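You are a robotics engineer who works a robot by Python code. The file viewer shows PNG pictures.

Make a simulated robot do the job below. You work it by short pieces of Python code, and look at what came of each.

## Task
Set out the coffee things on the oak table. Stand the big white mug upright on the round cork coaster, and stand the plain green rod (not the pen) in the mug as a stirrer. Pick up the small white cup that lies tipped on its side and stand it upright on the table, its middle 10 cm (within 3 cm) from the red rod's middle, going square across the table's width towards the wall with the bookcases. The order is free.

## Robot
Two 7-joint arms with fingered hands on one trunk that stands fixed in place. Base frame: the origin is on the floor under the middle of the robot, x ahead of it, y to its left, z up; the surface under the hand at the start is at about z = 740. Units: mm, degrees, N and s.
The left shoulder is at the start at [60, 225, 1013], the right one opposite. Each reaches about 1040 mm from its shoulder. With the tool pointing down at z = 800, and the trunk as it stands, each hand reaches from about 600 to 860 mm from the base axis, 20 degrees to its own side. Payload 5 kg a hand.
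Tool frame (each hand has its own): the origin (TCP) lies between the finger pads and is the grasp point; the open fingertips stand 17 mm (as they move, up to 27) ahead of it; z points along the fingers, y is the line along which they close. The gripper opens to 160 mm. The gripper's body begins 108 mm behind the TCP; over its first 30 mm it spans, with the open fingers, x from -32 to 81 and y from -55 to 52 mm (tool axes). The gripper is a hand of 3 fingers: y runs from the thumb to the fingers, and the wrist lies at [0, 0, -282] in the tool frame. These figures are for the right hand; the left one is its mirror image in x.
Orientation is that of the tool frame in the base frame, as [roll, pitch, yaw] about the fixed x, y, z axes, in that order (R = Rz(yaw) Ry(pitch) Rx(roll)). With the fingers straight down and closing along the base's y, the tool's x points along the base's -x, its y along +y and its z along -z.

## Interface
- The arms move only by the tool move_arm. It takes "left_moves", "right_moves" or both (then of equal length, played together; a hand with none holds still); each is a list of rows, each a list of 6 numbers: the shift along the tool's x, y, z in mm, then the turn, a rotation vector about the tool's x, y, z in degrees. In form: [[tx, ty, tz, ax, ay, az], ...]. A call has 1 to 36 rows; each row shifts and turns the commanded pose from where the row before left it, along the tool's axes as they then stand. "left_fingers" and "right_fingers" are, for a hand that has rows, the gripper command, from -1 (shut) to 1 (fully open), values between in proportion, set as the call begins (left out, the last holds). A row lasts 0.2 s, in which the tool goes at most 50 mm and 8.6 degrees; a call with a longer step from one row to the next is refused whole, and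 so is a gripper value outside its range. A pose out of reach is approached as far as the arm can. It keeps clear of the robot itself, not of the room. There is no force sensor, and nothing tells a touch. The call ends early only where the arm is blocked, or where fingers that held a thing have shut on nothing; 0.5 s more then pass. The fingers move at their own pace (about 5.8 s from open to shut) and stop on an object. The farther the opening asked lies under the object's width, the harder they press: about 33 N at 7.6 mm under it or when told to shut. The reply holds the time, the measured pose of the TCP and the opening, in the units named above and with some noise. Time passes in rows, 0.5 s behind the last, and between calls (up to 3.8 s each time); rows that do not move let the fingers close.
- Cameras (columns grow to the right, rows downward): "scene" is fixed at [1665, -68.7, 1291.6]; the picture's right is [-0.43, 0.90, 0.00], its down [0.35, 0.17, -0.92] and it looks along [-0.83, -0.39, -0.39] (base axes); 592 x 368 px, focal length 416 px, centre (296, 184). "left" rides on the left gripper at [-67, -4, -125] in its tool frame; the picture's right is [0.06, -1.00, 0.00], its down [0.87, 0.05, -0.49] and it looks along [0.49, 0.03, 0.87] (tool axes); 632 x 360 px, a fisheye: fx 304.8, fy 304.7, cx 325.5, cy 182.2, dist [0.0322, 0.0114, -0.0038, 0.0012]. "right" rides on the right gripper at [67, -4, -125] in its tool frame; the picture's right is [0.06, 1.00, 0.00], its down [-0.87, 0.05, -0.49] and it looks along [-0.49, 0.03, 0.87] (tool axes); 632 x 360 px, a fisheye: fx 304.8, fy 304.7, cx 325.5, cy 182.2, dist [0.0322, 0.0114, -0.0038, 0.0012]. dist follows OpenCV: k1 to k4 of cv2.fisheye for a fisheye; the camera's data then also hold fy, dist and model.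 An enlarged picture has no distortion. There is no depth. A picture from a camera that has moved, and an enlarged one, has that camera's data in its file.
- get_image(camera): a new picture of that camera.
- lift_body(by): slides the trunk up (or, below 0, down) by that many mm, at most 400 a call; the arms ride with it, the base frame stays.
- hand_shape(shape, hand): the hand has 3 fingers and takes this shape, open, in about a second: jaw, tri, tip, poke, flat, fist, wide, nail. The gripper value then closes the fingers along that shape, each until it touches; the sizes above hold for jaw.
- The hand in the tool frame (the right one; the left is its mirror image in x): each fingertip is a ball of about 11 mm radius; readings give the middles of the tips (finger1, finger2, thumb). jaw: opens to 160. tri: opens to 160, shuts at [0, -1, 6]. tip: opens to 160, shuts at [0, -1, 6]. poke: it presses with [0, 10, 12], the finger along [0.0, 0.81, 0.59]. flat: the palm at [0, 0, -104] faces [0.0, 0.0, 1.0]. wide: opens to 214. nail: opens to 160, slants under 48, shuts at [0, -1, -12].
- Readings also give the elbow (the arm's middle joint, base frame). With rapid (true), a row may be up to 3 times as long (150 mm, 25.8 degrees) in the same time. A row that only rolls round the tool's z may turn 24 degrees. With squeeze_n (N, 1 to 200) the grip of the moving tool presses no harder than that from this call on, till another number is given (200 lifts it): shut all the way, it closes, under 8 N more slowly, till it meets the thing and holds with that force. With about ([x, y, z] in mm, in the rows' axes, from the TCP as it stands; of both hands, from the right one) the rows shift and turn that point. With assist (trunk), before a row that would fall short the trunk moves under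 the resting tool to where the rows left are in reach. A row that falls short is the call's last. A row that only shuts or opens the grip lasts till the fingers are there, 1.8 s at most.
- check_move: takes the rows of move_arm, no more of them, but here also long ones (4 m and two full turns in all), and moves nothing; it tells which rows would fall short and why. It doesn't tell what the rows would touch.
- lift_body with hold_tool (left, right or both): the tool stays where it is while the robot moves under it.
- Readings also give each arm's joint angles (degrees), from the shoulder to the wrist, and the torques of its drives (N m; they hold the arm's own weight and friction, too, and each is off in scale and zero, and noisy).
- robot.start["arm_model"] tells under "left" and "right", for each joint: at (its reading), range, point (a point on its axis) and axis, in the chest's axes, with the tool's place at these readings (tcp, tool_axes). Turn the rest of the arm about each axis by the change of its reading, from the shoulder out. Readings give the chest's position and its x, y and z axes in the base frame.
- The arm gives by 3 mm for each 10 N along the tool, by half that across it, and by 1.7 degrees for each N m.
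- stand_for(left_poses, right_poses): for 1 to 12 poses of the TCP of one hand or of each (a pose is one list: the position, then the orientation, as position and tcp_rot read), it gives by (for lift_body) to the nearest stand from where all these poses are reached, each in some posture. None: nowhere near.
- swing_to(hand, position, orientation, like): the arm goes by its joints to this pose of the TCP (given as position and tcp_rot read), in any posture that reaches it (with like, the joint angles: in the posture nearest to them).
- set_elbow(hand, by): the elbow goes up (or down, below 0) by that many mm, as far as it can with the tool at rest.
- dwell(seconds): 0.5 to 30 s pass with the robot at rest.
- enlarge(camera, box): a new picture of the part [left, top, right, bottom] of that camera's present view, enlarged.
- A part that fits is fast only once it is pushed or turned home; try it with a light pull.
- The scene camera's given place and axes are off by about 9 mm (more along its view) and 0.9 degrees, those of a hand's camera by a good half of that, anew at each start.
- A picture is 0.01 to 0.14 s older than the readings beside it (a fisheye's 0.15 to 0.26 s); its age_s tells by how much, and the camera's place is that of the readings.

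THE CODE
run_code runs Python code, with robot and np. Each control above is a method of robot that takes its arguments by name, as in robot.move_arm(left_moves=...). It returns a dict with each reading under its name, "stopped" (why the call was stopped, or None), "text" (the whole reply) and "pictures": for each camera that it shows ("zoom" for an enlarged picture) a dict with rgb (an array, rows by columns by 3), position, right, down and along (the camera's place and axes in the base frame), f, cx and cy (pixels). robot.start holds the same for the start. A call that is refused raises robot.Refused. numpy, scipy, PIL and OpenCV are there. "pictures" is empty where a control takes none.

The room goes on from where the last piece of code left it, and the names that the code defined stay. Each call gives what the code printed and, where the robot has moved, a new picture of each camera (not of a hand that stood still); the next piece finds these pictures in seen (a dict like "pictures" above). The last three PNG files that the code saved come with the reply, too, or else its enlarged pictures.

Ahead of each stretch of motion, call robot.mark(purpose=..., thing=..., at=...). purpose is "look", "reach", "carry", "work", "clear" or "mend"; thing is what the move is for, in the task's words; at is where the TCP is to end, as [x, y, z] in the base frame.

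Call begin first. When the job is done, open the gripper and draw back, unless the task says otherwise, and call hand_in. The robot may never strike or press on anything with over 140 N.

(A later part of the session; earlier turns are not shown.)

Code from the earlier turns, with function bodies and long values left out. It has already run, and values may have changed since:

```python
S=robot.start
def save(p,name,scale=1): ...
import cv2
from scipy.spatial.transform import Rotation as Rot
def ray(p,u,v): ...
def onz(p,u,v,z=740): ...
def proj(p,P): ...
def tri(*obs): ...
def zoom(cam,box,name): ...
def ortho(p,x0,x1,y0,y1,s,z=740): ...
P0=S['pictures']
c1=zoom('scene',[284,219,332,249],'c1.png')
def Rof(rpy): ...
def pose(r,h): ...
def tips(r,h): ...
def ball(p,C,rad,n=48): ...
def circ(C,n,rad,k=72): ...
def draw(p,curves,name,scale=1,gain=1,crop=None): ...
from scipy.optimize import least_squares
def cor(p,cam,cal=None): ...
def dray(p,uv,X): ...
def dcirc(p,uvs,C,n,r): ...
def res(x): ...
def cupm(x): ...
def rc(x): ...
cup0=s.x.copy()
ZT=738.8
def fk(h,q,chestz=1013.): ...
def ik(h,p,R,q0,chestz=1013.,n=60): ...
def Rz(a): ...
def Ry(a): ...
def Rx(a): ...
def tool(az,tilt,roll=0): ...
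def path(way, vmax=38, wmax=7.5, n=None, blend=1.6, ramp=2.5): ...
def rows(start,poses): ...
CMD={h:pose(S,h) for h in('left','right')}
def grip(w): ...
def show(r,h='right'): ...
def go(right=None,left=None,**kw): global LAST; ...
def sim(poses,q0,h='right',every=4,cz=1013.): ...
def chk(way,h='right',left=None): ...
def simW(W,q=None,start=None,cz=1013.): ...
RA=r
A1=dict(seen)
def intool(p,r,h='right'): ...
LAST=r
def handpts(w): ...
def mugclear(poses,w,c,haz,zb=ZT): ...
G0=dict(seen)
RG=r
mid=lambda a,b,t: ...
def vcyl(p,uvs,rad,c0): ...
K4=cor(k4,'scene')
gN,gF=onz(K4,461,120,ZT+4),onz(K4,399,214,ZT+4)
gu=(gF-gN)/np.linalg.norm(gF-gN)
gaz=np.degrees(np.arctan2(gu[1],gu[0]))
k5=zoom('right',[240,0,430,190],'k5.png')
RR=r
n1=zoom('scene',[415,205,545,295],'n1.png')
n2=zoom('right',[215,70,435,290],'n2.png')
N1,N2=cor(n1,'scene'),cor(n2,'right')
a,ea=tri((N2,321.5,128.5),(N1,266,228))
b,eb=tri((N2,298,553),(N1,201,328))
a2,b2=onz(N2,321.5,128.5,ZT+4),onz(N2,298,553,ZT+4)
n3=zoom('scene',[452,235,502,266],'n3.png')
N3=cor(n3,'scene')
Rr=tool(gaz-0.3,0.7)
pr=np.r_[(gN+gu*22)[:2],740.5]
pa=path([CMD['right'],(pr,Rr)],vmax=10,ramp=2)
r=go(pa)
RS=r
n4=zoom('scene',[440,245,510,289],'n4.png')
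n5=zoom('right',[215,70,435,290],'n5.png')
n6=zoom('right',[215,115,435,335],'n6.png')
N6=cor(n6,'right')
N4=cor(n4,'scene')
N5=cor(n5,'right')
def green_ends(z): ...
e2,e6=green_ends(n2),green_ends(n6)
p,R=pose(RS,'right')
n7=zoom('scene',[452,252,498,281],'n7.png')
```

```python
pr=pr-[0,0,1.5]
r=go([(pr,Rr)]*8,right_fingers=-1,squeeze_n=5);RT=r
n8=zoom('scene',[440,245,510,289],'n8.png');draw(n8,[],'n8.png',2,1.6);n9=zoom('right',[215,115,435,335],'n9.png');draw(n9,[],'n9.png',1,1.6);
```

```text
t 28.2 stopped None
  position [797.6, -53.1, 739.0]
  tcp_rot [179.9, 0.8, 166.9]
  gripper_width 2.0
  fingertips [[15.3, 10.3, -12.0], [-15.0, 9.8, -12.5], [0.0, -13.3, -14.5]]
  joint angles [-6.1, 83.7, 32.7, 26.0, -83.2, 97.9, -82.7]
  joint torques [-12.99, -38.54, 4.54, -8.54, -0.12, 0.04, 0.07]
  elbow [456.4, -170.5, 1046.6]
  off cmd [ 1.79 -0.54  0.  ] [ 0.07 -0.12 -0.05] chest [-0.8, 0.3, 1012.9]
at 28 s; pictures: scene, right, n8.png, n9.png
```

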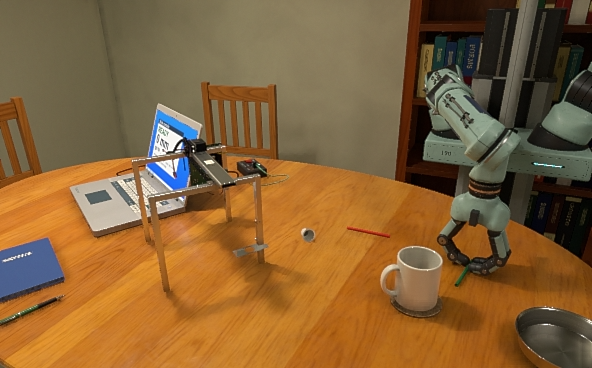

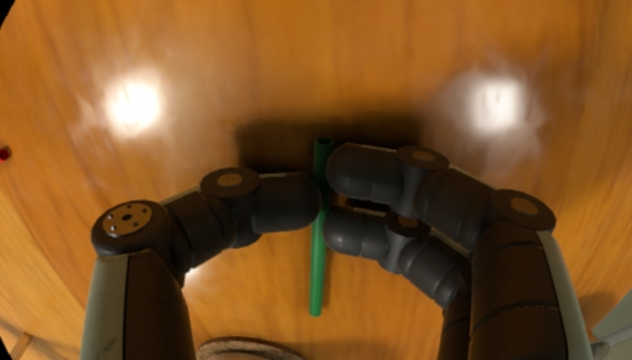

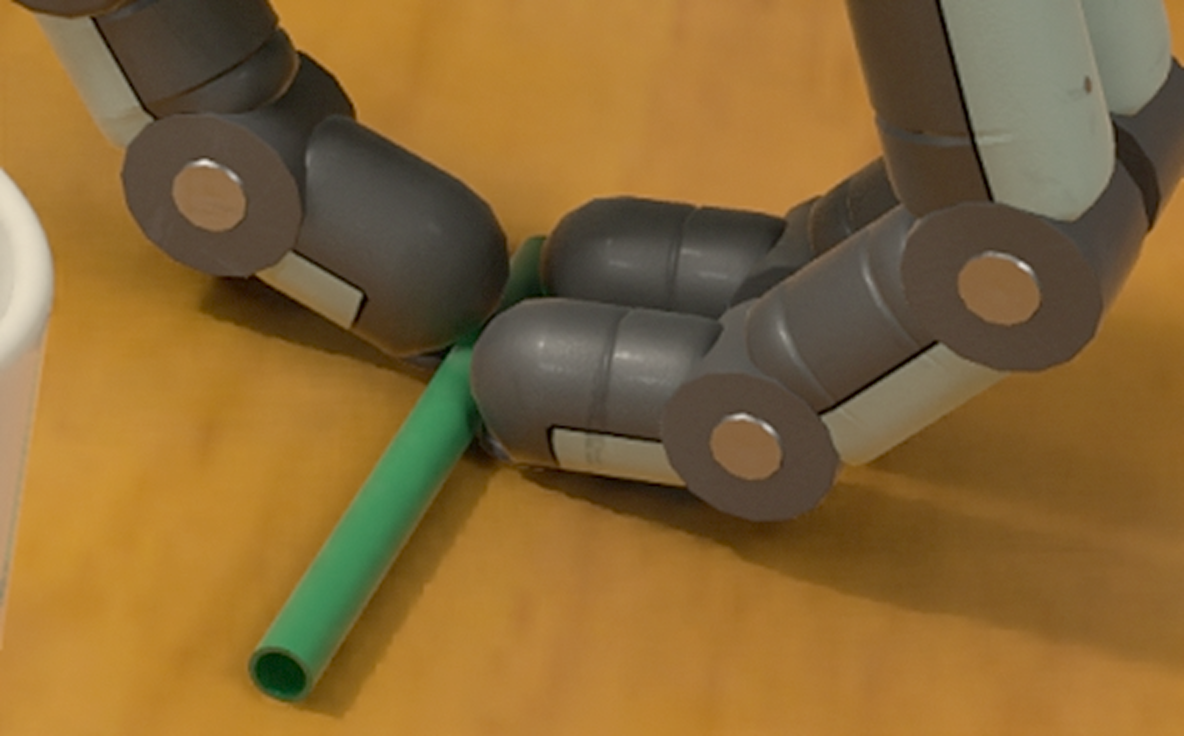

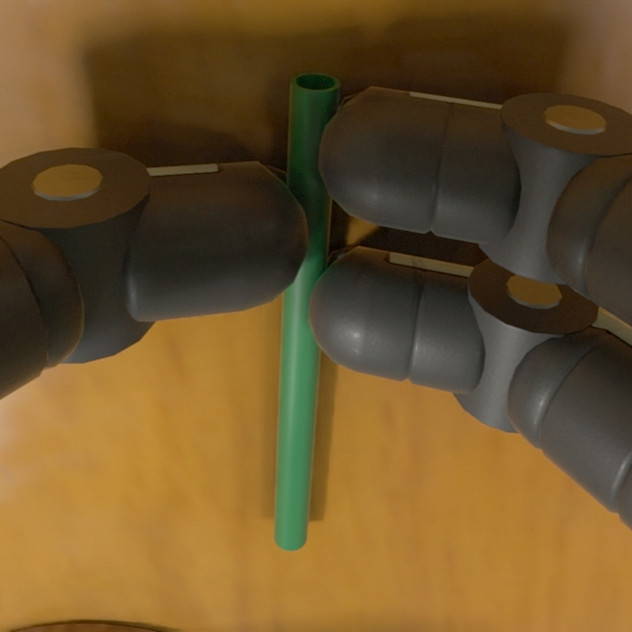

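```python
robot.mark(purpose='carry',thing='plain green rod',at=[975,-137,870])
r=go([(pr+[-0.5*i,0,8*i],Rr) for i in range(1,5)]);RU=r
u1=zoom('scene',[440,225,530,281],'u1.png');u2=zoom('right',[215,115,435,335],'u2.png');draw(u2,[],'u2.png',1,1.6);print(green_ends(n9),green_ends(u2))
```

```text
t 29.4 stopped None
  position [795.5, -53.4, 771.3]
  tcp_rot [179.9, 0.8, 167.0]
  gripper_width 1.8
  fingertips [[15.3, 10.3, -12.0], [-15.0, 9.8, -12.5], [0.0, -13.3, -14.5]]
  joint angles [-6.8, 80.8, 31.9, 27.2, -82.6, 100.2, -83.4]
  joint torques [-13.43, -38.92, 4.37, -9.06, -0.12, 0.09, 0.08]
  elbow [456.2, -172.9, 1065.6]
  off cmd [ 1.69 -0.84  0.3 ] [ 0.07 -0.12  0.05] chest [-0.9, 0.3, 1012.9]
((np.float64(314.0348837209302), np.int64(74)), (np.float64(290.5), np.int64(551))) ((np.float64(314.60762331838566), np.int64(74)), (np.float64(289.5), np.int64(550)))
at 29 s; pictures: scene, right, u1.png, u2.png
```

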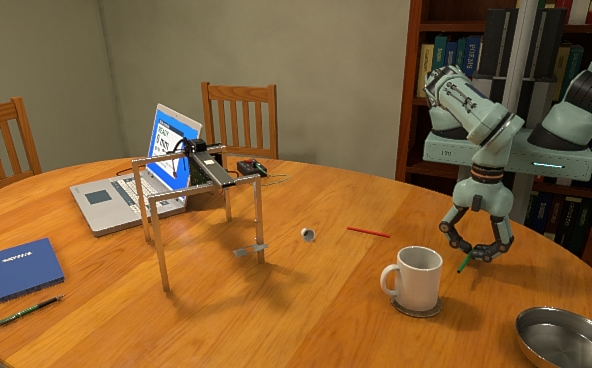

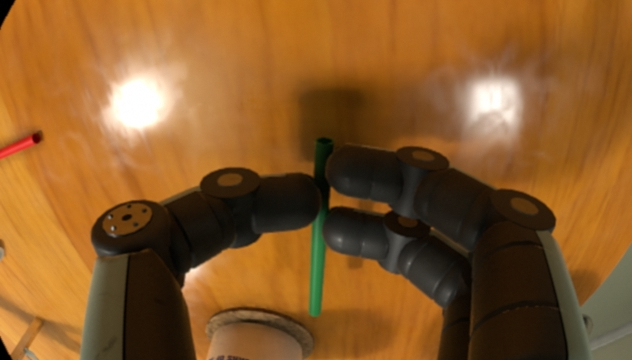

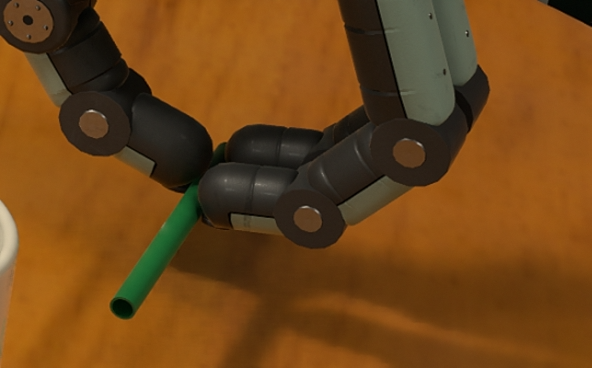

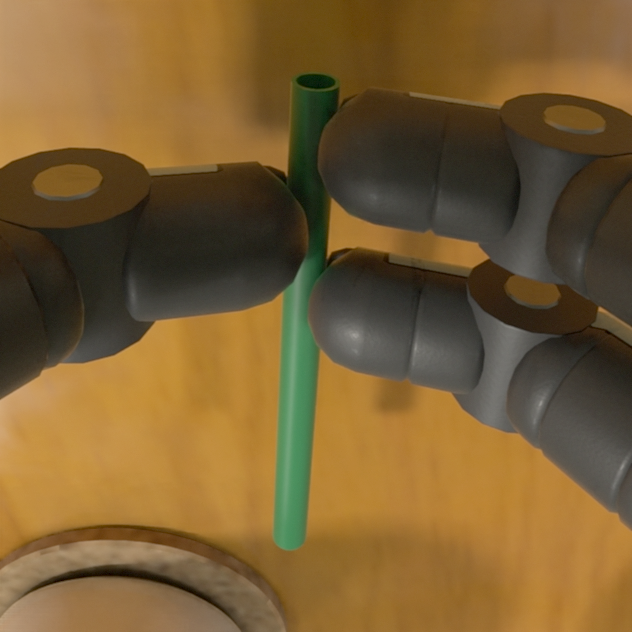

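```python
K5=cor(k5,'right')
s=least_squares(lambda x:np.r_[dcirc(K4,[(169,97),(345,120),(232,63),(280,157),(190,73),(305,78),(330,144),(200,138)],x[:3],[0,0,1],x[3]),dcirc(K5,[(90,558),(438,578),(280,624),(170,612),(380,615),(110,588),(425,598)],x[:3],[0,0,1],x[3])],[963,-142,842,41]);mg=s.x;print(mg,s.cost)
print('inner r',least_squares(lambda x:dcirc(K4,[(177.5,98),(336,119),(236,68),(278,151)],np.r_[x[:2],mg[2]],[0,0,1],x[2]),[963,-142,36]).x)
MC=mg[:2].copy();ROD=np.array([[24.5,-2,-5],[-89,-1,-4]])
az=15;Rs=tool(az,80,180);fw=np.array([np.cos(np.radians(az)),np.sin(np.radians(az))])
ps=np.r_[MC+11*fw-(Rs@ROD[1])[:2],872];print(ps)
ph=ps+75*Rs[:,0]
def nailpts():
    out=[]
    for x,sg in((15,1),(-15,1),(0,-1)):
        k=np.array([[x,sg*12,-12],[x,sg*38,-16],[x,sg*62,-48],[x,sg*38,-108]])
        for a,b in zip(k[:-1],k[1:]):out+=[np.r_[a+(b-a)*t,12.5] for t in np.linspace(0,1,5)]
    return np.array(out+[[70,-4,-125,20]])
def clr(poses,H):
    m=[]
    for p,R in poses:
        X=p+H[:,:3]@R.T;m.append((np.hypot(np.maximum(np.linalg.norm(X[:,:2]-MC,axis=1)-41,0),np.maximum(X[:,2]-843,0))-H[:,3]).min())
    return np.round(m)
HR=np.vstack([nailpts(),[np.r_[ROD[0]+(ROD[1]-ROD[0])*t,4] for t in np.linspace(0,1,8)]])
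q0=np.array(LAST['right_joint angles']);q1,ep,er=ik('right',ph,Rs,[15,59,28,76,-10,-28,62]);print(q1,ep,er)
ea=CMD['right'][0]-fk('right',q0)[0]
way=[CMD['right']]+[(fk('right',q0+(q1-q0)*t)[0]+ea*(1-t),fk('right',q0+(q1-q0)*t)[1]) for t in np.linspace(0,1,9)[1:-1]]+[(ph,Rs)]
pa=path(way,wmax=7.5);print(len(pa),clr(pa,HR),chk(pa));sim(pa,q0,every=3)
way=[CMD['right'],(np.array([805,-58,835.]),mid(CMD['right'],(ph,Rs),.2)[1]),(np.array([940,-112,945.]),mid(CMD['right'],(ph,Rs),.8)[1]),(ph,Rs)]
pb_=path(way,wmax=7.5);print(len(pb_),clr(pb_,HR),chk(pb_+[(ps,Rs)]));sim(pb_,q0,every=3)
```

```text
[ 965.7  -144.1   842.22   41.29] 7.547442659607971
inner r [ 966.26 -142.92   36.71]
[ 995.31 -137.2   872.  ]
[ 11.41  64.41  25.35  64.54  -5.85 -22.57  61.94] 0.0003570370898135839 4.0302489310418404e-05
25 [63. 56. 46. 38. 31. 26. 21. 18. 15. 13. 11.  9.  7.  5.  3.  1. -2. -4. -4. -4. -4. -1.  5. 10. 12.] ['every row is in reach']
0 [797. -51. 771.] [ -6.  80.  32.  28. -82.  99. -81.] elbow [ 457. -175. 1068.] wrist [ 791.  -54. 1053.] 0.0 0.0
3 [839. -35. 773.] [ -2.  79.  39.  33. -79.  84. -60.] elbow [ 459. -204. 1069.] wrist [ 790.  -75. 1048.] 0.0 0.0
6 [880. -17. 787.] [  3.  78.  45.  39. -76.  68. -37.] elbow [ 460. -235. 1067.] wrist [ 786.  -98. 1040.] 0.0 0.0
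9 [914.  -8. 809.] [  7.  78.  49.  44. -74.  53. -14.] elbow [ 458. -264. 1064.] wrist [ 781. -118. 1032.] 0.0 0.0
12 [944. -11. 838.] [ 11.  77.  51.  49. -73.  39.  10.] elbow [ 455. -290. 1061.] wrist [ 775. -138. 1024.] 0.0 0.0
15 [969. -28. 869.] [ 14.  75.  49.  53. -74.  24.  38.] elbow [ 450. -312. 1066.] wrist [ 767. -158. 1016.] 0.0 0.0
18 [989. -58. 901.] [ 10.  68.  30.  58. -74.   2.  85.] elbow [ 443. -308. 1110.] wrist [ 757. -177. 1007.] 0.0 0.0
21 [1003. -103.  930.] [ -0.  63.   3.  62. -32. -21.  94.] elbow [ 435. -271. 1154.] wrist [ 746. -196.  998.] 0.0 0.0
24 [1008. -134.  946.] [ -0.  62.   1.  65. -17. -27.  95.] elbow [ 433. -274. 1160.] wrist [ 740. -206.  995.] 0.0 0.0
24 [64. 61. 56. 53. 49. 45. 40. 35. 30. 26. 23. 20. 18. 15. 13. 12. 13. 15. 16. 15. 13. 12. 12. 12.] ['every row is in reach']
0 [794. -53. 774.] [ -6.  80.  33.  28. -82. 100. -82.] elbow [ 457. -177. 1069.] wrist [ 791.  -57. 1056.] 0.0 0.0
3 [801. -56. 812.] [  1.  74.  40.  36. -75.  93. -66.] elbow [ 455. -237. 1094.] wrist [ 790. -119. 1086.] 0.0 0.0
6 [820. -64. 847.] [ 10.  71.  49.  44. -67.  82. -48.] elbow [ 446. -301. 1101.] wrist [ 783. -188. 1098.] 0.0 0.0
9 [852. -77. 873.] [ 19.  70.  57.  50. -60.  68. -30.] elbow [ 435. -353. 1090.] wrist [ 773. -243. 1086.] 0.0 0.0
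12 [883. -89. 899.] [ 26.  70.  62.  58. -55.  50.  -9.] elbow [ 420. -396. 1077.] wrist [ 753. -274. 1067.] 0.0 0.0
15 [ 914. -102.  924.] [ 30.  69.  62.  66. -51.  28.  16.] elbow [ 408. -420. 1074.] wrist [ 732. -278. 1047.] 0.0 0.0
18 [ 950. -115.  943.] [ 26.  64.  48.  70. -43.   2.  48.] elbow [ 408. -406. 1106.] wrist [ 721. -257. 1026.] 0.0 0.0
21 [ 995. -130.  946.] [ 14.  63.  27.  67. -15. -19.  63.] elbow [ 427. -343. 1131.] wrist [ 733. -218. 1000.] 0.0 0.0
23 [1008. -134.  946.] [ 11.  64.  24.  65.  -7. -23.  64.] elbow [ 433. -325. 1129.] wrist [ 740. -206.  995.] 0.0 0.0
at 29 s; pictures: scene
```

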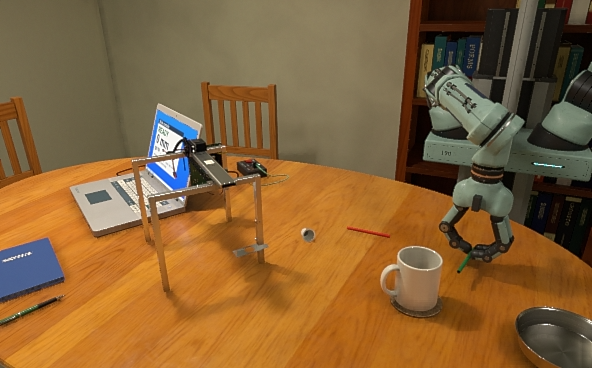

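```python
MC=np.array([964.,-142.5]);ps=np.r_[MC+11*fw-(Rs@ROD[1])[:2],872];ph=ps+78*Rs[:,0]
way=[CMD['right'],(np.array([800,-57,845.]),mid(CMD['right'],(ph,Rs),.2)[1]),(np.array([935,-110,962.]),mid(CMD['right'],(ph,Rs),.8)[1]),(ph,Rs)]
pa=path(way,wmax=7.2);c_=chk(pa);print(len(pa),clr(pa,HR),c_);assert c_==['every row is in reach']
r=go(pa);RV=r
v1=zoom('scene',[335,175,515,287],'v1.png');v2=zoom('right',[215,140,435,360],'v2.png')
V1,V2=cor(v1,'scene'),cor(v2,'right');p,R=pose(r,'right')
cv_=[circ([*MC,842.3],[0,0,1],41),p+ROD@R.T]
draw(V1,cv_,'v1.png',2);draw(V2,cv_,'v2.png');
```

```text
25 [62. 59. 56. 54. 52. 49. 45. 39. 35. 32. 30. 28. 27. 26. 26. 26. 28. 30. 31. 30. 26. 22. 18. 16. 15.] ['every row is in reach']
t 34.8 stopped None
  position [1007.6, -132.9, 948.8]
  tcp_rot [179.7, -80.0, 15.5]
  gripper_width 1.7
  fingertips [[15.3, 10.3, -12.0], [-15.0, 9.8, -12.5], [0.0, -13.3, -14.5]]
  joint angles [8.2, 63.0, 18.8, 64.6, -9.9, -23.2, 71.8]
  joint torques [-12.72, -37.93, 8.49, -11.98, -0.37, -1.14, 0.05]
  elbow [430.6, -312.4, 1139.3]
  off cmd [ 0.9  -0.81 -0.02] [-0.05 -0.01  0.2 ] chest [0.2, 0.0, 1011.4]
at 35 s; pictures: scene, right, v1.png, v2.png
```

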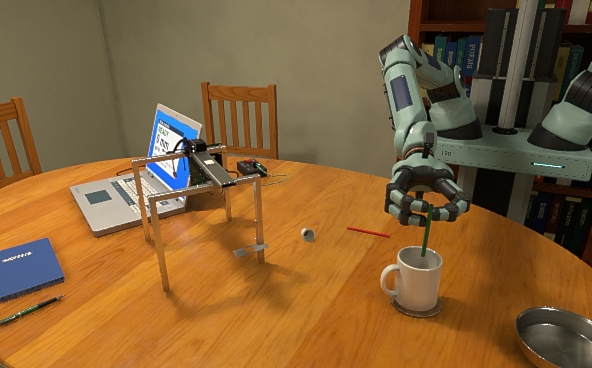

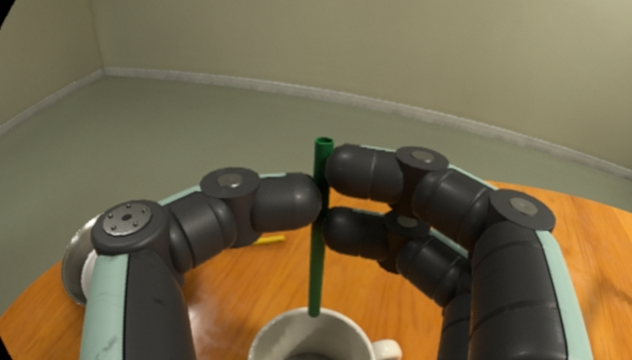

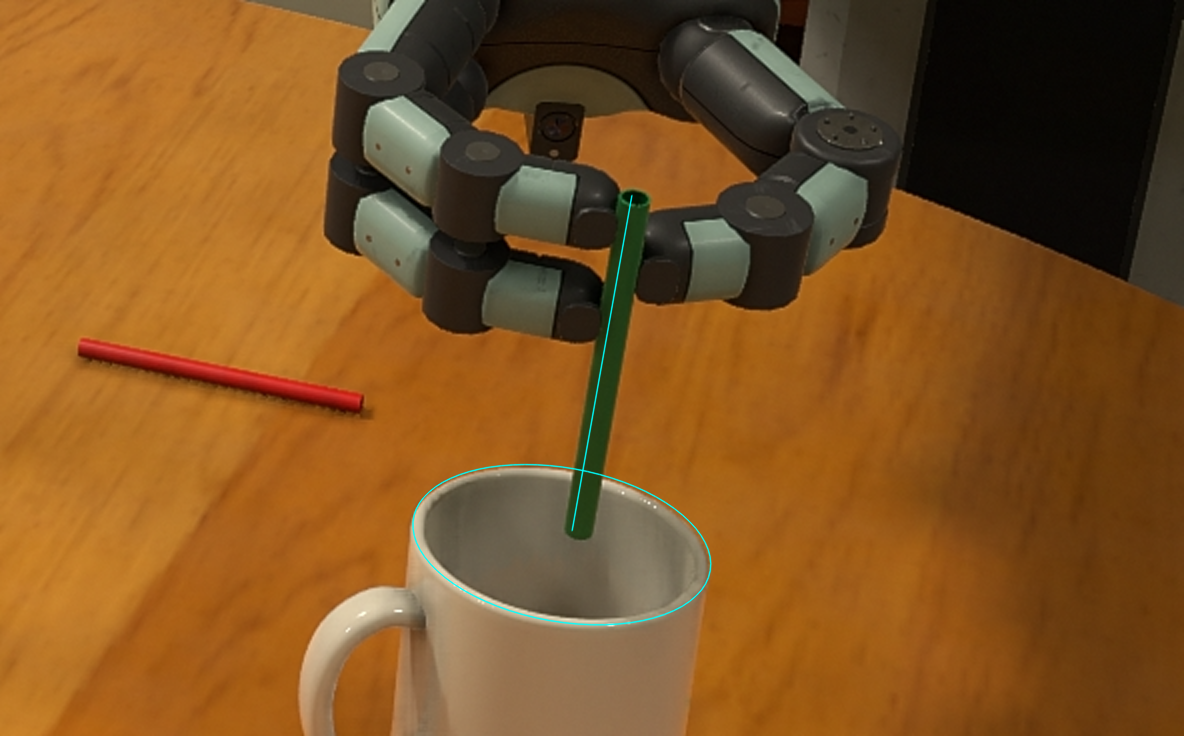

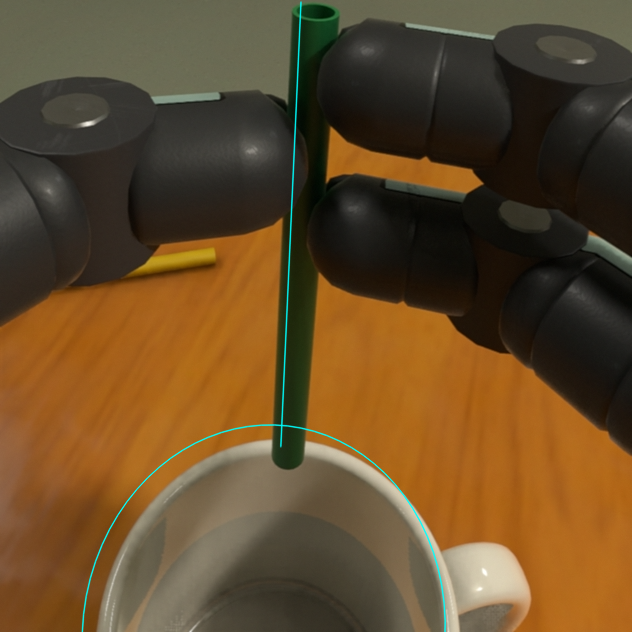

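```python
ps=ps+[-3,-2,-0.5]
pa=path([CMD['right'],(ps,Rs)],vmax=18,ramp=2.5);print(chk(pa),clr(pa,nailpts()))
r=go(pa);RW=r
v3=zoom('scene',[360,215,510,325],'v3.png')
```

```text
['every row is in reach'] [77. 67. 51. 33. 17.  7.  3.]
t 36.6 stopped None
  position [992.4, -138.0, 872.3]
  tcp_rot [179.4, -79.8, 15.6]
  gripper_width 1.7
  fingertips [[15.3, 10.3, -12.0], [-15.0, 9.8, -12.5], [0.0, -13.3, -14.5]]
  joint angles [12.6, 68.1, 21.2, 67.7, -11.9, -31.0, 72.6]
  joint torques [-13.54, -36.96, 9.79, -10.93, -0.38, -1.13, 0.04]
  elbow [441.8, -331.7, 1096.6]
  off cmd [ 1.78 -0.4   0.8 ] [-0.15  0.17  0.01] chest [0.2, -0.1, 1011.4]
at 37 s; pictures: scene, right, v3.png
```

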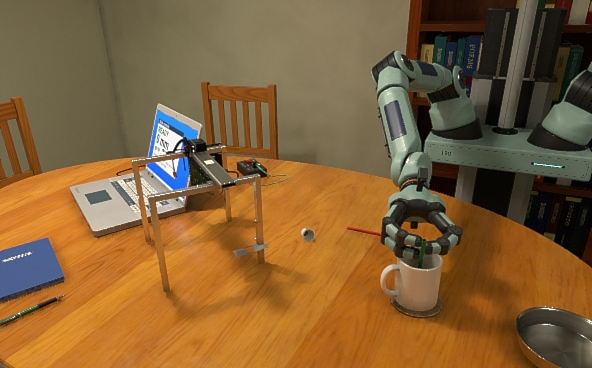

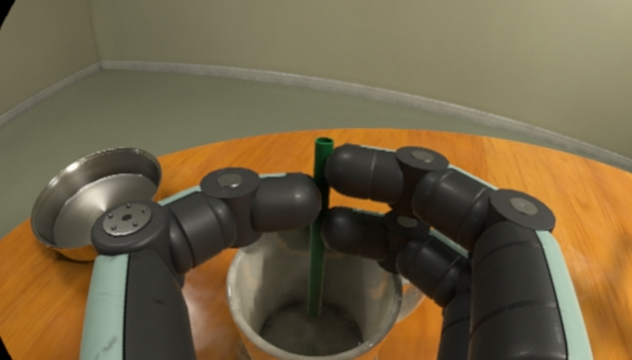

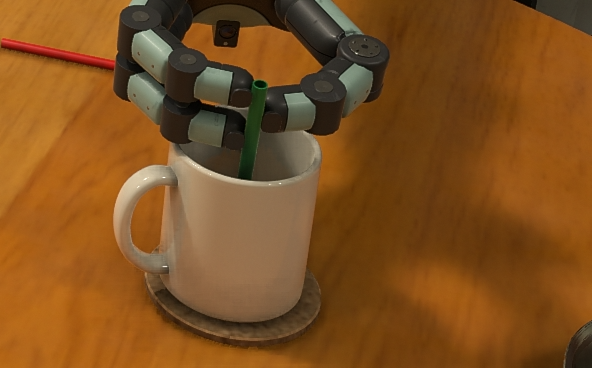

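```python
pu=ps+[-35,-25,60]
robot.mark(purpose='clear',thing='plain green rod',at=pu.round(0).tolist())
r=go([CMD['right']],right_fingers=grip(22));RX=r
v4=zoom('scene',[360,215,510,325],'v4.png')
```

```text
t 38.1 stopped None
  position [992.5, -137.7, 872.2]
  tcp_rot [179.3, -79.9, 15.7]
  gripper_width 21.7
  fingertips [[14.8, 21.8, -10.7], [-15.0, 22.5, -12.0], [0.2, -23.6, -12.2]]
  joint angles [12.6, 68.1, 21.2, 67.7, -11.9, -31.0, 72.6]
  joint torques [-12.71, -37.47, 9.86, -10.6, -0.46, -1.13, 0.07]
  elbow [441.8, -331.7, 1096.6]
  off cmd [ 1.88 -0.1   0.7 ] [-0.14  0.06  0.01] chest [0.2, -0.1, 1011.4]
at 38 s; pictures: scene, right, v4.png
```

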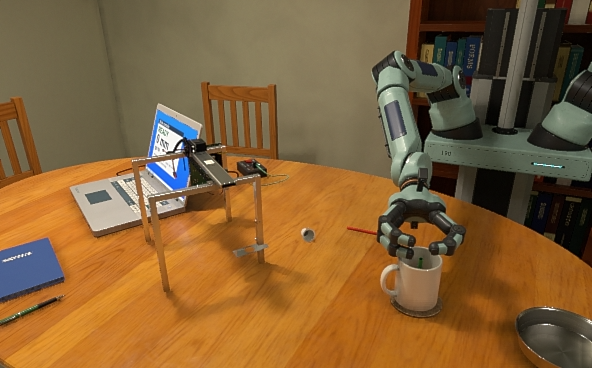

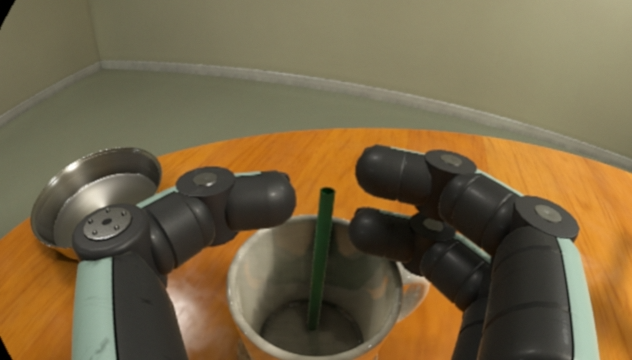

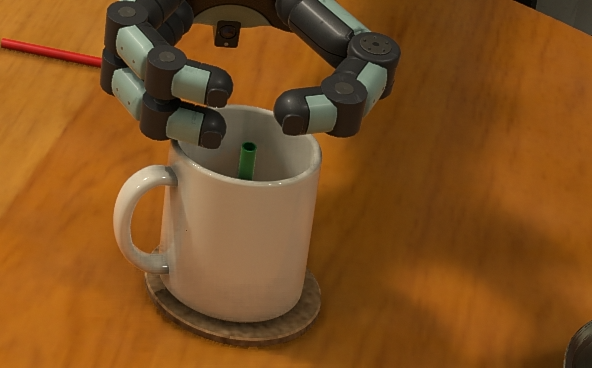

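```python
def toolpt(pic,r,uv,x):
    o,d=ray(cor(pic,'right'),*uv);p,R=pose(r,'right');o=R.T@(o-p);d=R.T@d;return o+d*(x-o[0])/d[0]
for nm,pic,r_,th,fi in[('160',P0['right'],S,(125,171.5),(530,166)),('124',A1['right'],RA,(143,174),(519,166)),('72',G0['right'],RG,(184,176),(479,157))]:
    T=np.array(r_['right_fingertips']);a=toolpt(pic,r_,th,13.5);b=toolpt(pic,r_,fi,27.5)
    print(nm,'thumb joint',a,'slant',np.degrees(np.arctan2(T[2,1]-a[1],T[2,2]-a[2])).round(),'finger joint',b,'slant',np.degrees(np.arctan2(b[1]-T[0,1],T[0,2]-b[2])).round())
c3=zoom('scene',[284,219,332,249],'c3.png');print('cup picture change',np.abs(cv2.GaussianBlur(c3['rgb'].astype(np.float32),(0,0),2)-cv2.GaussianBlur(c1['rgb'].astype(np.float32),(0,0),2)).max())
CB,CM,CC=cupm(cup0);HC=29.7;KC=(14.6-10.15)/HC
def cone(X,B=CB,c=CC):
    v=X-B;s=v@c;w=v-s*c;rho=np.linalg.norm(w);n=(w/rho-KC*c)/np.hypot(1,KC)
    return (rho-10.15-KC*s)/np.hypot(1,KC),n,s,rho
def flange(X,B=CB,c=CC):
    _,_,s,rho=cone(X,B,c);return np.hypot(s-HC,max(rho-17.1,0))
from scipy.optimize import minimize
R0c=tool(44.3+180+18,0)
def ev(x):
    R=Rot.from_rotvec(np.radians(x[3:6])).as_matrix()@R0c;p=x[:3]+[826,-434,762];w=x[6]
    th=p+R@[0,-(w/2+11.6),5];f2=p+R@[-15,w/2+10.6,6];f1=p+R@[15,w/2+10.6-6,6]
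    d1,n1,s1,_=cone(th);d2,n2,s2,_=cone(f2);L=(th-11.6*n1)-(f2-10.6*n2);L/=np.linalg.norm(L)
    tho=p+R@[0,-(w/2+11.6+7),5]
    return dict(p=p,R=R,w=w,g1=d1-11.6,g2=d2-10.6,a1=np.degrees(np.arccos(n1@L)),a2=np.degrees(np.arccos(-n2@L)),s1=s1,s2=s2,
      fl=min(flange(th)-11.6,flange(f2)-10.6),fl1=flange(f1)-10.6,zt=tho[2]-ZT,zf=f2[2]-ZT,reach=np.linalg.norm(p-282*R[:,2]-[60,-225,1013]),e=np.degrees(np.arcsin(-R[:,2]@CC)),ct=R.T@CC)
SOL={}
for emin in(13,16,19,22,26):
    cons=[dict(type='eq',fun=lambda x:[ev(x)['g1'],ev(x)['g2']]),dict(type='ineq',fun=lambda x:(lambda e:[19-e['s1'],19-e['s2'],e['s1']-17,e['s2']-17,e['zt']-14.5,e['zf']-14,751-e['reach'],e['e']-emin])(ev(x)))]
    s=minimize(lambda x:(ev(x)['a1']**4+ev(x)['a2']**4)**.25,[0,0,0,-8,-8,0,23],constraints=cons,method='SLSQP',options=dict(maxiter=300));e=ev(s.x);SOL[emin]=e
    print(emin,s.success,{k:np.round(v,2).tolist() for k,v in e.items() if k!='R'},e['R'][:,2])
```

```text
160 thumb joint [ 13.5  -85.54 -20.8 ] slant -15.0 finger joint [ 27.5   81.23 -21.84] slant -17.0
124 thumb joint [ 13.5  -72.5  -24.37] slant -3.0 finger joint [ 27.5   76.09 -25.98] slant 4.0
72 thumb joint [ 13.5  -54.35 -23.74] slant 8.0 finger joint [ 27.5   59.02 -20.64] slant 26.0
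cup picture change 6.943207
13 True {'p': [830.34, -424.16, 763.6], 'w': 22.31, 'g1': -0.0, 'g2': 0.0, 'a1': 16.59, 'a2': 16.27, 's1': 19.0, 's2': 19.0, 'fl': 1.54, 'fl1': 4.46, 'zt': 14.5, 'zf': 23.6, 'reach': 751.0, 'e': 13.0, 'ct': [0.92, 0.32, -0.22]} [ 0.13 -0.13 -0.98]
16 True {'p': [829.98, -423.79, 764.04], 'w': 21.68, 'g1': -0.0, 'g2': -0.0, 'a1': 18.72, 'a2': 18.67, 's1': 18.88, 's2': 19.0, 'fl': 1.63, 'fl1': 3.99, 'zt': 14.5, 'zf': 25.34, 'reach': 751.0, 'e': 16.0, 'ct': [0.91, 0.32, -0.28]} [ 0.12 -0.2  -0.97]
19 True {'p': [829.45, -423.44, 764.46], 'w': 20.84, 'g1': -0.0, 'g2': 0.0, 'a1': 21.0, 'a2': 21.51, 's1': 18.55, 's2': 19.0, 'fl': 1.87, 'fl1': 3.35, 'zt': 14.5, 'zf': 27.1, 'reach': 751.0, 'e': 19.0, 'ct': [0.89, 0.33, -0.33]} [ 0.1  -0.26 -0.96]
22 True {'p': [828.76, -423.08, 764.85], 'w': 19.8, 'g1': 0.0, 'g2': 0.0, 'a1': 23.55, 'a2': 24.69, 's1': 18.07, 's2': 19.0, 'fl': 1.98, 'fl1': 2.55, 'zt': 14.5, 'zf': 28.86, 'reach': 751.0, 'e': 22.0, 'ct': [0.86, 0.34, -0.37]} [ 0.09 -0.32 -0.94]
26 True {'p': [827.58, -422.59, 765.27], 'w': 18.05, 'g1': -0.0, 'g2': 0.0, 'a1': 27.45, 'a2': 29.48, 's1': 17.17, 's2': 19.0, 'fl': 1.98, 'fl1': 1.19, 'zt': 14.5, 'zf': 31.13, 'reach': 751.0, 'e': 26.0, 'ct': [0.82, 0.36, -0.44]} [ 0.07 -0.41 -0.91]
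at 38 s; pictures: c3.png
```

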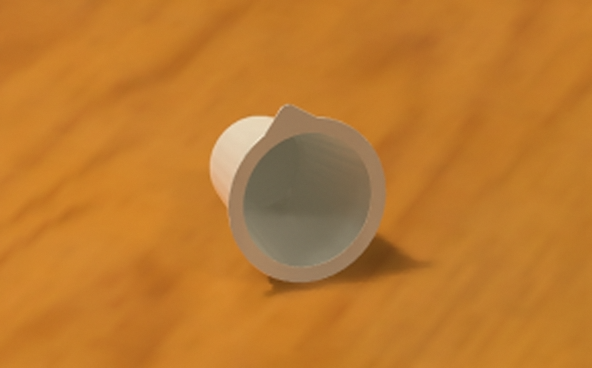

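```python
cons=[dict(type='eq',fun=lambda x:[ev(x)['g1'],ev(x)['g2']]),dict(type='ineq',fun=lambda x:(lambda e:[19-e['s1'],19-e['s2'],e['s1']-17,e['s2']-17,e['zt']-14.5,e['zf']-14,753-e['reach'],e['e']-17.5])(ev(x)))]
s=minimize(lambda x:(ev(x)['a1']**4+ev(x)['a2']**4)**.25,[0,0,0,-8,-8,0,23],constraints=cons,method='SLSQP',options=dict(maxiter=300));E=ev(s.x)
print({k:np.round(v,2).tolist() for k,v in E.items()})
pc,Rc=E['p'],E['R'];TGT=np.array([641,-299.5])
def placepose(Bt,ct,az,z=ZT):
    a=np.array([0,0,1.])-ct*ct[2];a/=np.linalg.norm(a);R=Rz(az)@np.array([a,np.cross(ct,a),ct])
    return np.r_[TGT,z]-R@Bt,R
Bt,ct=Rc.T@(CB-pc),Rc.T@CC
pch=pc-45*Rc[:,2]
pu=ps+[-30,-15,55];Ru=mid((ps,Rs),(pc,Rc),.06)[1]
p1=path([CMD['right'],(ps+[-3,0,25],Rs),(pu,Ru)],vmax=25,ramp=2,blend=.8)
p2=path([(pu,Ru),(np.array([850,-350,880.]),mid((ps,Rs),(pc,Rc),.8)[1]),(pch,Rc,25)],n=21)
print(clr(p1,nailpts()),clr(p2,handpts(130)),chk(p1+p2+[(pc,Rc)]))
q=sim(p1+p2+[(pc,Rc)],LAST['right_joint angles'],every=3)
for az in(10,35,55,70,85):
    pd,Rd=placepose(Bt,ct,az);print(az,np.degrees(Rot.from_matrix(Rd@Rc.T).magnitude()).round(),chk([(pu,Ru),p2[10],(pch,Rc),(pc,Rc),(pch,Rc),(pd+[0,0,40],Rd),(pd,Rd),(pd-60*Rd[:,2]+[0,0,30],Rd)]))
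    simW([(pch,Rc),(pd+[0,0,40],Rd),(pd,Rd)],q,(pc,Rc))
```

```text
{'p': [829.88, -423.68, 764.05], 'R': [[0.5, 0.86, 0.11], [0.85, -0.47, -0.22], [-0.14, 0.2, -0.97]], 'w': 21.47, 'g1': 0.0, 'g2': -0.0, 'a1': 19.25, 'a2': 19.44, 's1': 18.75, 's2': 19.0, 'fl': 1.72, 'fl1': 3.71, 'zt': 14.5, 'zf': 25.81, 'reach': 753.0, 'e': 17.5, 'ct': [0.9, 0.32, -0.3]}
[ 9. 25. 43. 56. 60.] [ 68.  63.  55.  49.  45.  46.  53.  65.  80.  98. 117. 136. 155. 173. 190. 187. 181. 177. 174. 173. 173.] ['every row is in reach']
0 [ 990. -138.  877.] [ 12.  67.  21.  69. -11. -31.  72.] elbow [ 439. -331. 1103.] wrist [ 722. -209.  926.] 0.0 0.0
3 [ 964. -151.  923.] [ 11.  58.  18.  76.  -8. -26.  70.] elbow [ 415. -342. 1166.] wrist [ 701. -226.  991.] 0.0 0.0
6 [ 954. -165.  924.] [ 11.  55.  16.  78. -11. -19.  68.] elbow [ 405. -347. 1184.] wrist [ 698. -242. 1012.] 0.0 0.0
9 [ 929. -210.  913.] [ 12.  50.  15.  75. -21.   3.  60.] elbow [ 386. -360. 1208.] wrist [ 701. -285. 1062.] 0.0 0.0
12 [ 903. -256.  902.] [ 12.  49.  14.  69. -30.  26.  49.] elbow [ 381. -362. 1215.] wrist [ 715. -315. 1104.] 0.0 0.0
15 [ 877. -302.  891.] [ 10.  50.  10.  59. -37.  49.  35.] elbow [ 390. -351. 1209.] wrist [ 736. -333. 1133.] 0.0 0.0
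18 [ 854. -345.  876.] [  7.  55.   5.  48. -45.  67.  22.] elbow [ 408. -333. 1187.] wrist [ 760. -342. 1141.] 0.0 0.0
21 [ 837. -382.  843.] [  6.  61.   1.  39. -50.  79.  11.] elbow [ 427. -319. 1152.] wrist [ 780. -347. 1117.] 0.0 0.0
24 [ 826. -411.  810.] [  7.  67.  -3.  31. -55.  86.   3.] elbow [ 442. -309. 1111.] wrist [ 794. -351. 1084.] 0.0 0.0
26 [ 830. -424.  764.] [  9.  72.  -3.  26. -54.  85.   2.] elbow [ 450. -311. 1071.] wrist [ 800. -361. 1037.] 0.0 0.0
10 79.0 ['every row is in reach']
   [ 825. -414.  808.] [  7.  68.  -4.  30. -55.  87.   2.] elbow [ 444. -308. 1107.] wrist [ 795. -351. 1081.] 0.0 0.0
   [ 630. -299.  806.] [ 23.  41.  -4. 137.  -7. -83.  77.] elbow [ 328. -430. 1234.] wrist [ 366. -345.  891.] 0.0 0.0
   [ 630. -299.  766.] [ 25.  47.  -4. 134.  -6. -87.  77.] elbow [ 351. -439. 1194.] wrist [ 366. -345.  851.] 0.0 0.0
35 77.0 ['every row is in reach']
   [ 825. -414.  808.] [  7.  68.  -4.  30. -55.  87.   2.] elbow [ 444. -308. 1107.] wrist [ 795. -351. 1081.] 0.0 0.0
   [ 631. -303.  806.] [ 87.  69.  68. 122. -32.  -1.   3.] elbow [ 119. -624. 1007.] wrist [ 411. -457.  891.] 0.0 0.0
   [ 631. -303.  766.] [ 87.  74.  66. 119. -35.  -1.   0.] elbow [ 118. -622.  969.] wrist [ 411. -457.  851.] 0.0 0.0
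55 80.0 ['every row is in reach']
   [ 825. -414.  808.] [  7.  68.  -4.  30. -55.  87.   2.] elbow [ 444. -308. 1107.] wrist [ 795. -351. 1081.] 0.0 0.0
   [ 633. -307.  806.] [ 81.  69.  67. 103. -14.  36. -38.] elbow [ 157. -617. 1011.] wrist [ 479. -527.  891.] 0.0 0.0
   [ 633. -307.  766.] [ 80.  73.  65. 101. -16.  36. -40.] elbow [ 160. -614.  981.] wrist [ 479. -527.  851.] 0.0 0.0
70 85.0 ['every row is in reach']
   [ 825. -414.  808.] [  7.  68.  -4.  30. -55.  87.   2.] elbow [ 444. -308. 1107.] wrist [ 795. -351. 1081.] 0.0 0.0
   [ 635. -308.  806.] [ 70.  66.  58.  87. -14.  63. -55.] elbow [ 220. -595. 1035.] wrist [ 543. -561.  891.] 0.0 0.0
   [ 635. -308.  766.] [ 69.  70.  56.  85. -15.  63. -57.] elbow [ 225. -593. 1007.] wrist [ 543. -561.  851.] 0.0 0.0
85 92.0 ['every row is in reach']
   [ 825. -414.  808.] [  7.  68.  -4.  30. -55.  87.   2.] elbow [ 444. -308. 1107.] wrist [ 795. -351. 1081.] 0.0 0.0
   [ 638. -310.  806.] [ 57.  67.  49.  69. -21.  90. -69.] elbow [ 290. -556. 1034.] wrist [ 614. -577.  891.] 0.0 0.0
   [ 638. -310.  766.] [ 57.  71.  47.  66. -23.  90. -72.] elbow [ 296. -552. 1007.] wrist [ 614. -577.  851.] 0.0 0.0
at 38 s; pictures: scene
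```

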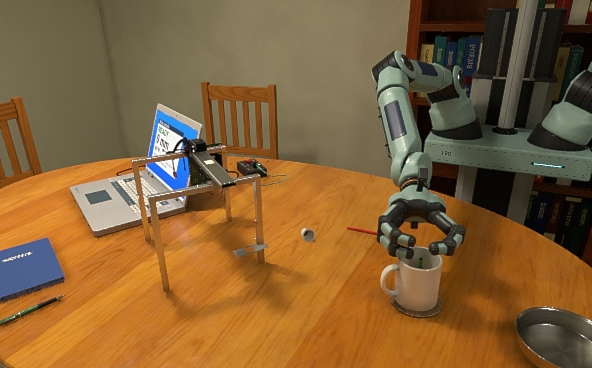

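```python
robot.mark(purpose='clear',thing='plain green rod',at=pu.round(0).tolist())
r=go(p1,right_fingers=grip(55));assert not r['stopped']
robot.mark(purpose='reach',thing='small white cup',at=pc.round(0).tolist())
r=robot.hand_shape(shape='tip',hand='right');show(r)
r=go(p2,right_fingers=grip(38));RY=r
w1=zoom('scene',[260,185,370,254],'w1.png');w2=zoom('right',[215,70,435,290],'w2.png')
W1,W2=cor(w1,'scene'),cor(w2,'right')
def cupc(B,c):return [circ(B,c,10.15),circ(B+HC*c,c,17.1)]
draw(W1,cupc(CB,CC)+[ball(W1,t,10.6) for t in tips(r,'right')],'w1.png',2);draw(W2,cupc(CB,CC)+[ball(W2,t,10.6) for t in tips(r,'right')],'w2.png',1.5,1.3);print(intool(w2,r)[0])
```

```text
t 39.6 stopped None
  position [962.6, -152.4, 926.9]
  tcp_rot [169.6, -75.3, 26.7]
  gripper_width 54.6
  fingertips [[15.6, 38.1, -6.6], [-14.3, 37.0, -4.7], [0.4, -39.3, -7.4]]
  joint angles [11.2, 56.7, 18.0, 77.0, -8.2, -25.1, 68.9]
  joint torques [-12.43, -36.07, 8.92, -12.02, -0.31, -1.03, 0.03]
  elbow [412.5, -343.9, 1171.5]
  off cmd [1.98 0.2  0.4 ] [-0.02 -0.28 -0.12] chest [0.2, -0.1, 1011.4]
t 40.5 stopped None
  position [962.8, -152.4, 926.7]
  tcp_rot [169.6, -75.3, 26.7]
  gripper_width 151.3
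  fingertips [[14.6, 86.4, 7.1], [-14.1, 86.8, 6.8], [0.3, -89.9, 5.0]]
  joint angles [11.1, 56.8, 18.0, 77.0, -8.2, -25.1, 68.9]
  joint torques [-12.05, -36.25, 9.38, -11.26, -0.36, -1.15, 0.06]
  elbow [412.4, -339.3, 1168.8]
  off cmd [2.18 0.2  0.2 ] [-0.02 -0.28 -0.12] chest [0.2, -0.1, 1011.4]
t 45.4 stopped None
  position [826.2, -413.1, 808.0]
  tcp_rot [168.2, 7.9, 59.4]
  gripper_width 36.8
  fingertips [[15.5, 28.6, 6.4], [-15.2, 30.1, 7.1], [0.0, -31.0, 5.0]]
  joint angles [6.6, 68.5, -3.7, 28.4, -54.7, 87.5, 1.4]
  joint torques [-13.04, -39.58, -0.04, -14.24, -0.57, -0.2, 0.07]
  elbow [445.9, -307.5, 1101.5]
  off cmd [1.06 0.65 0.32] [ 0.04 -0.12  0.01] chest [1.0, 0.4, 1012.8]
[  64.33   -2.99 -123.4 ]
at 45 s; pictures: scene, right, w1.png, w2.png
```

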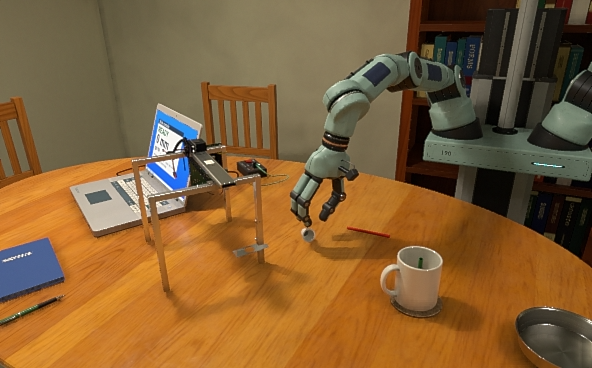

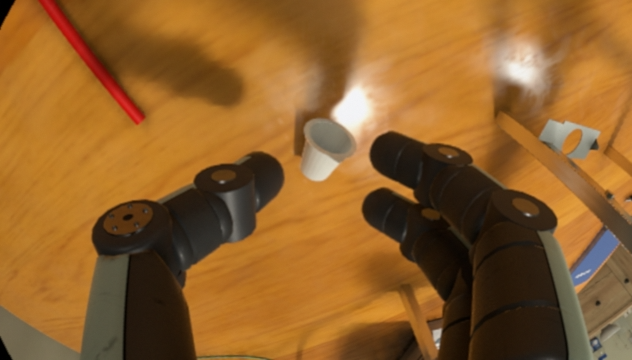

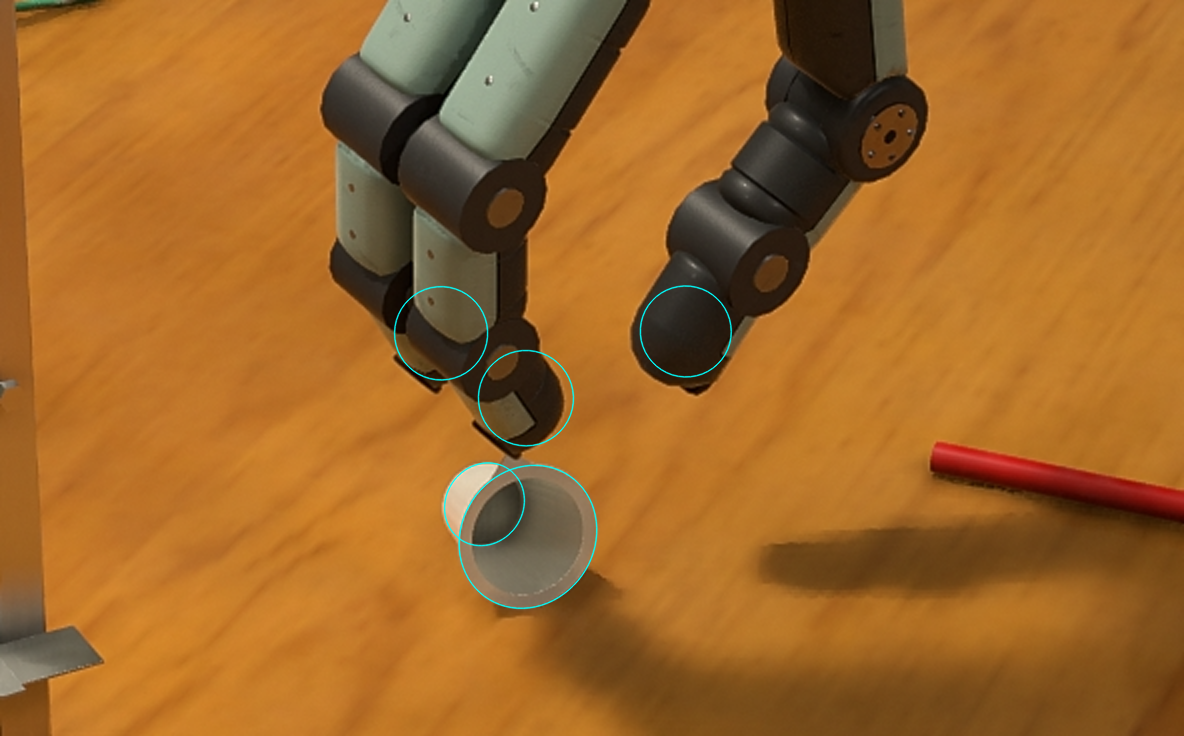

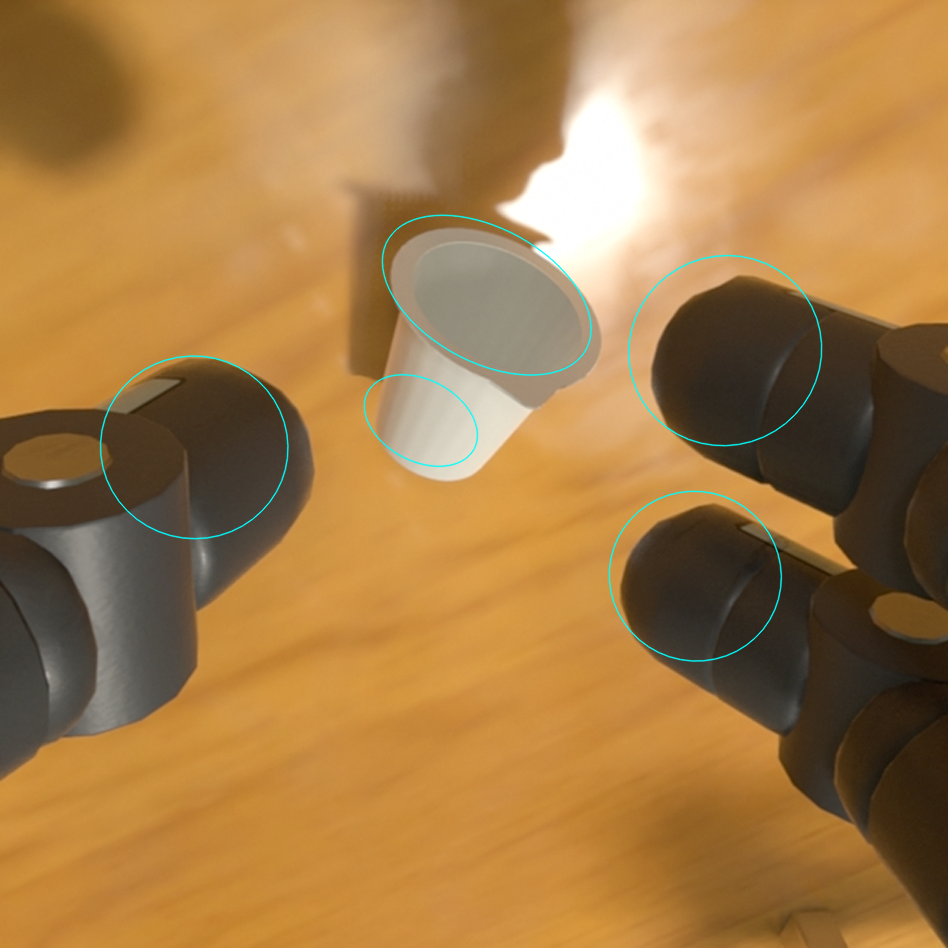

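```python
p0_,R0_=pose(S,'right');q_=cor(P0['right'],'right')
CT=(R0_.T@(q_['position']-p0_),R0_.T@np.stack([q_['right'],q_['down'],q_['along']],1));print(CT[0])
def hc(z,r):
    p,R=pose(r,'right');q=dict(z);q['position']=p+R@CT[0];q['right'],q['down'],q['along']=(R@CT[1]).T;return q
w3=zoom('right',[285,105,375,195],'w3.png');W3=hc(w3,RY);W2=hc(w2,RY)
rad=[10.3,10.3,11.9]
draw(W2,cupc(CB,CC)+[ball(W2,t,a) for t,a in zip(tips(RY,'right'),rad)],'w2.png',1.5,1.3)
draw(W3,cupc(CB,CC),'w3.png',1)
full=hc(robot.get_image(camera='right')['pictures']['right'],RY)
print('red end',onz(full,140,119,ZT+4))
p,R=pose(RY,'right')
for nm,uh,us in[('thumb mid',(127,217),(890/2,137/2)),('thumb distal',(223,175),(772/2,273/2)),('finger mid',(524,207),(505/2,208/2)),('finger distal',(447,152),(503/2,362/2))]:
    X,e=tri((full,*uh),(W1,*us));print(nm,R.T@(X-p),e)
```

```text
[  69.27   -4.62 -118.97]
red end [ 739.81 -354.01  742.8 ]
thumb mid [ 12.48 -65.94 -49.73] [0.6, 0.6]
thumb distal [ 10.93 -42.36 -15.16] [0.4, 0.4]
finger mid [ 25.77  59.92 -50.41] [0.0, 0.0]
finger distal [ 25.05  47.28 -10.36] [0.2, 0.2]
at 45 s; pictures: w2.png, w3.png
```

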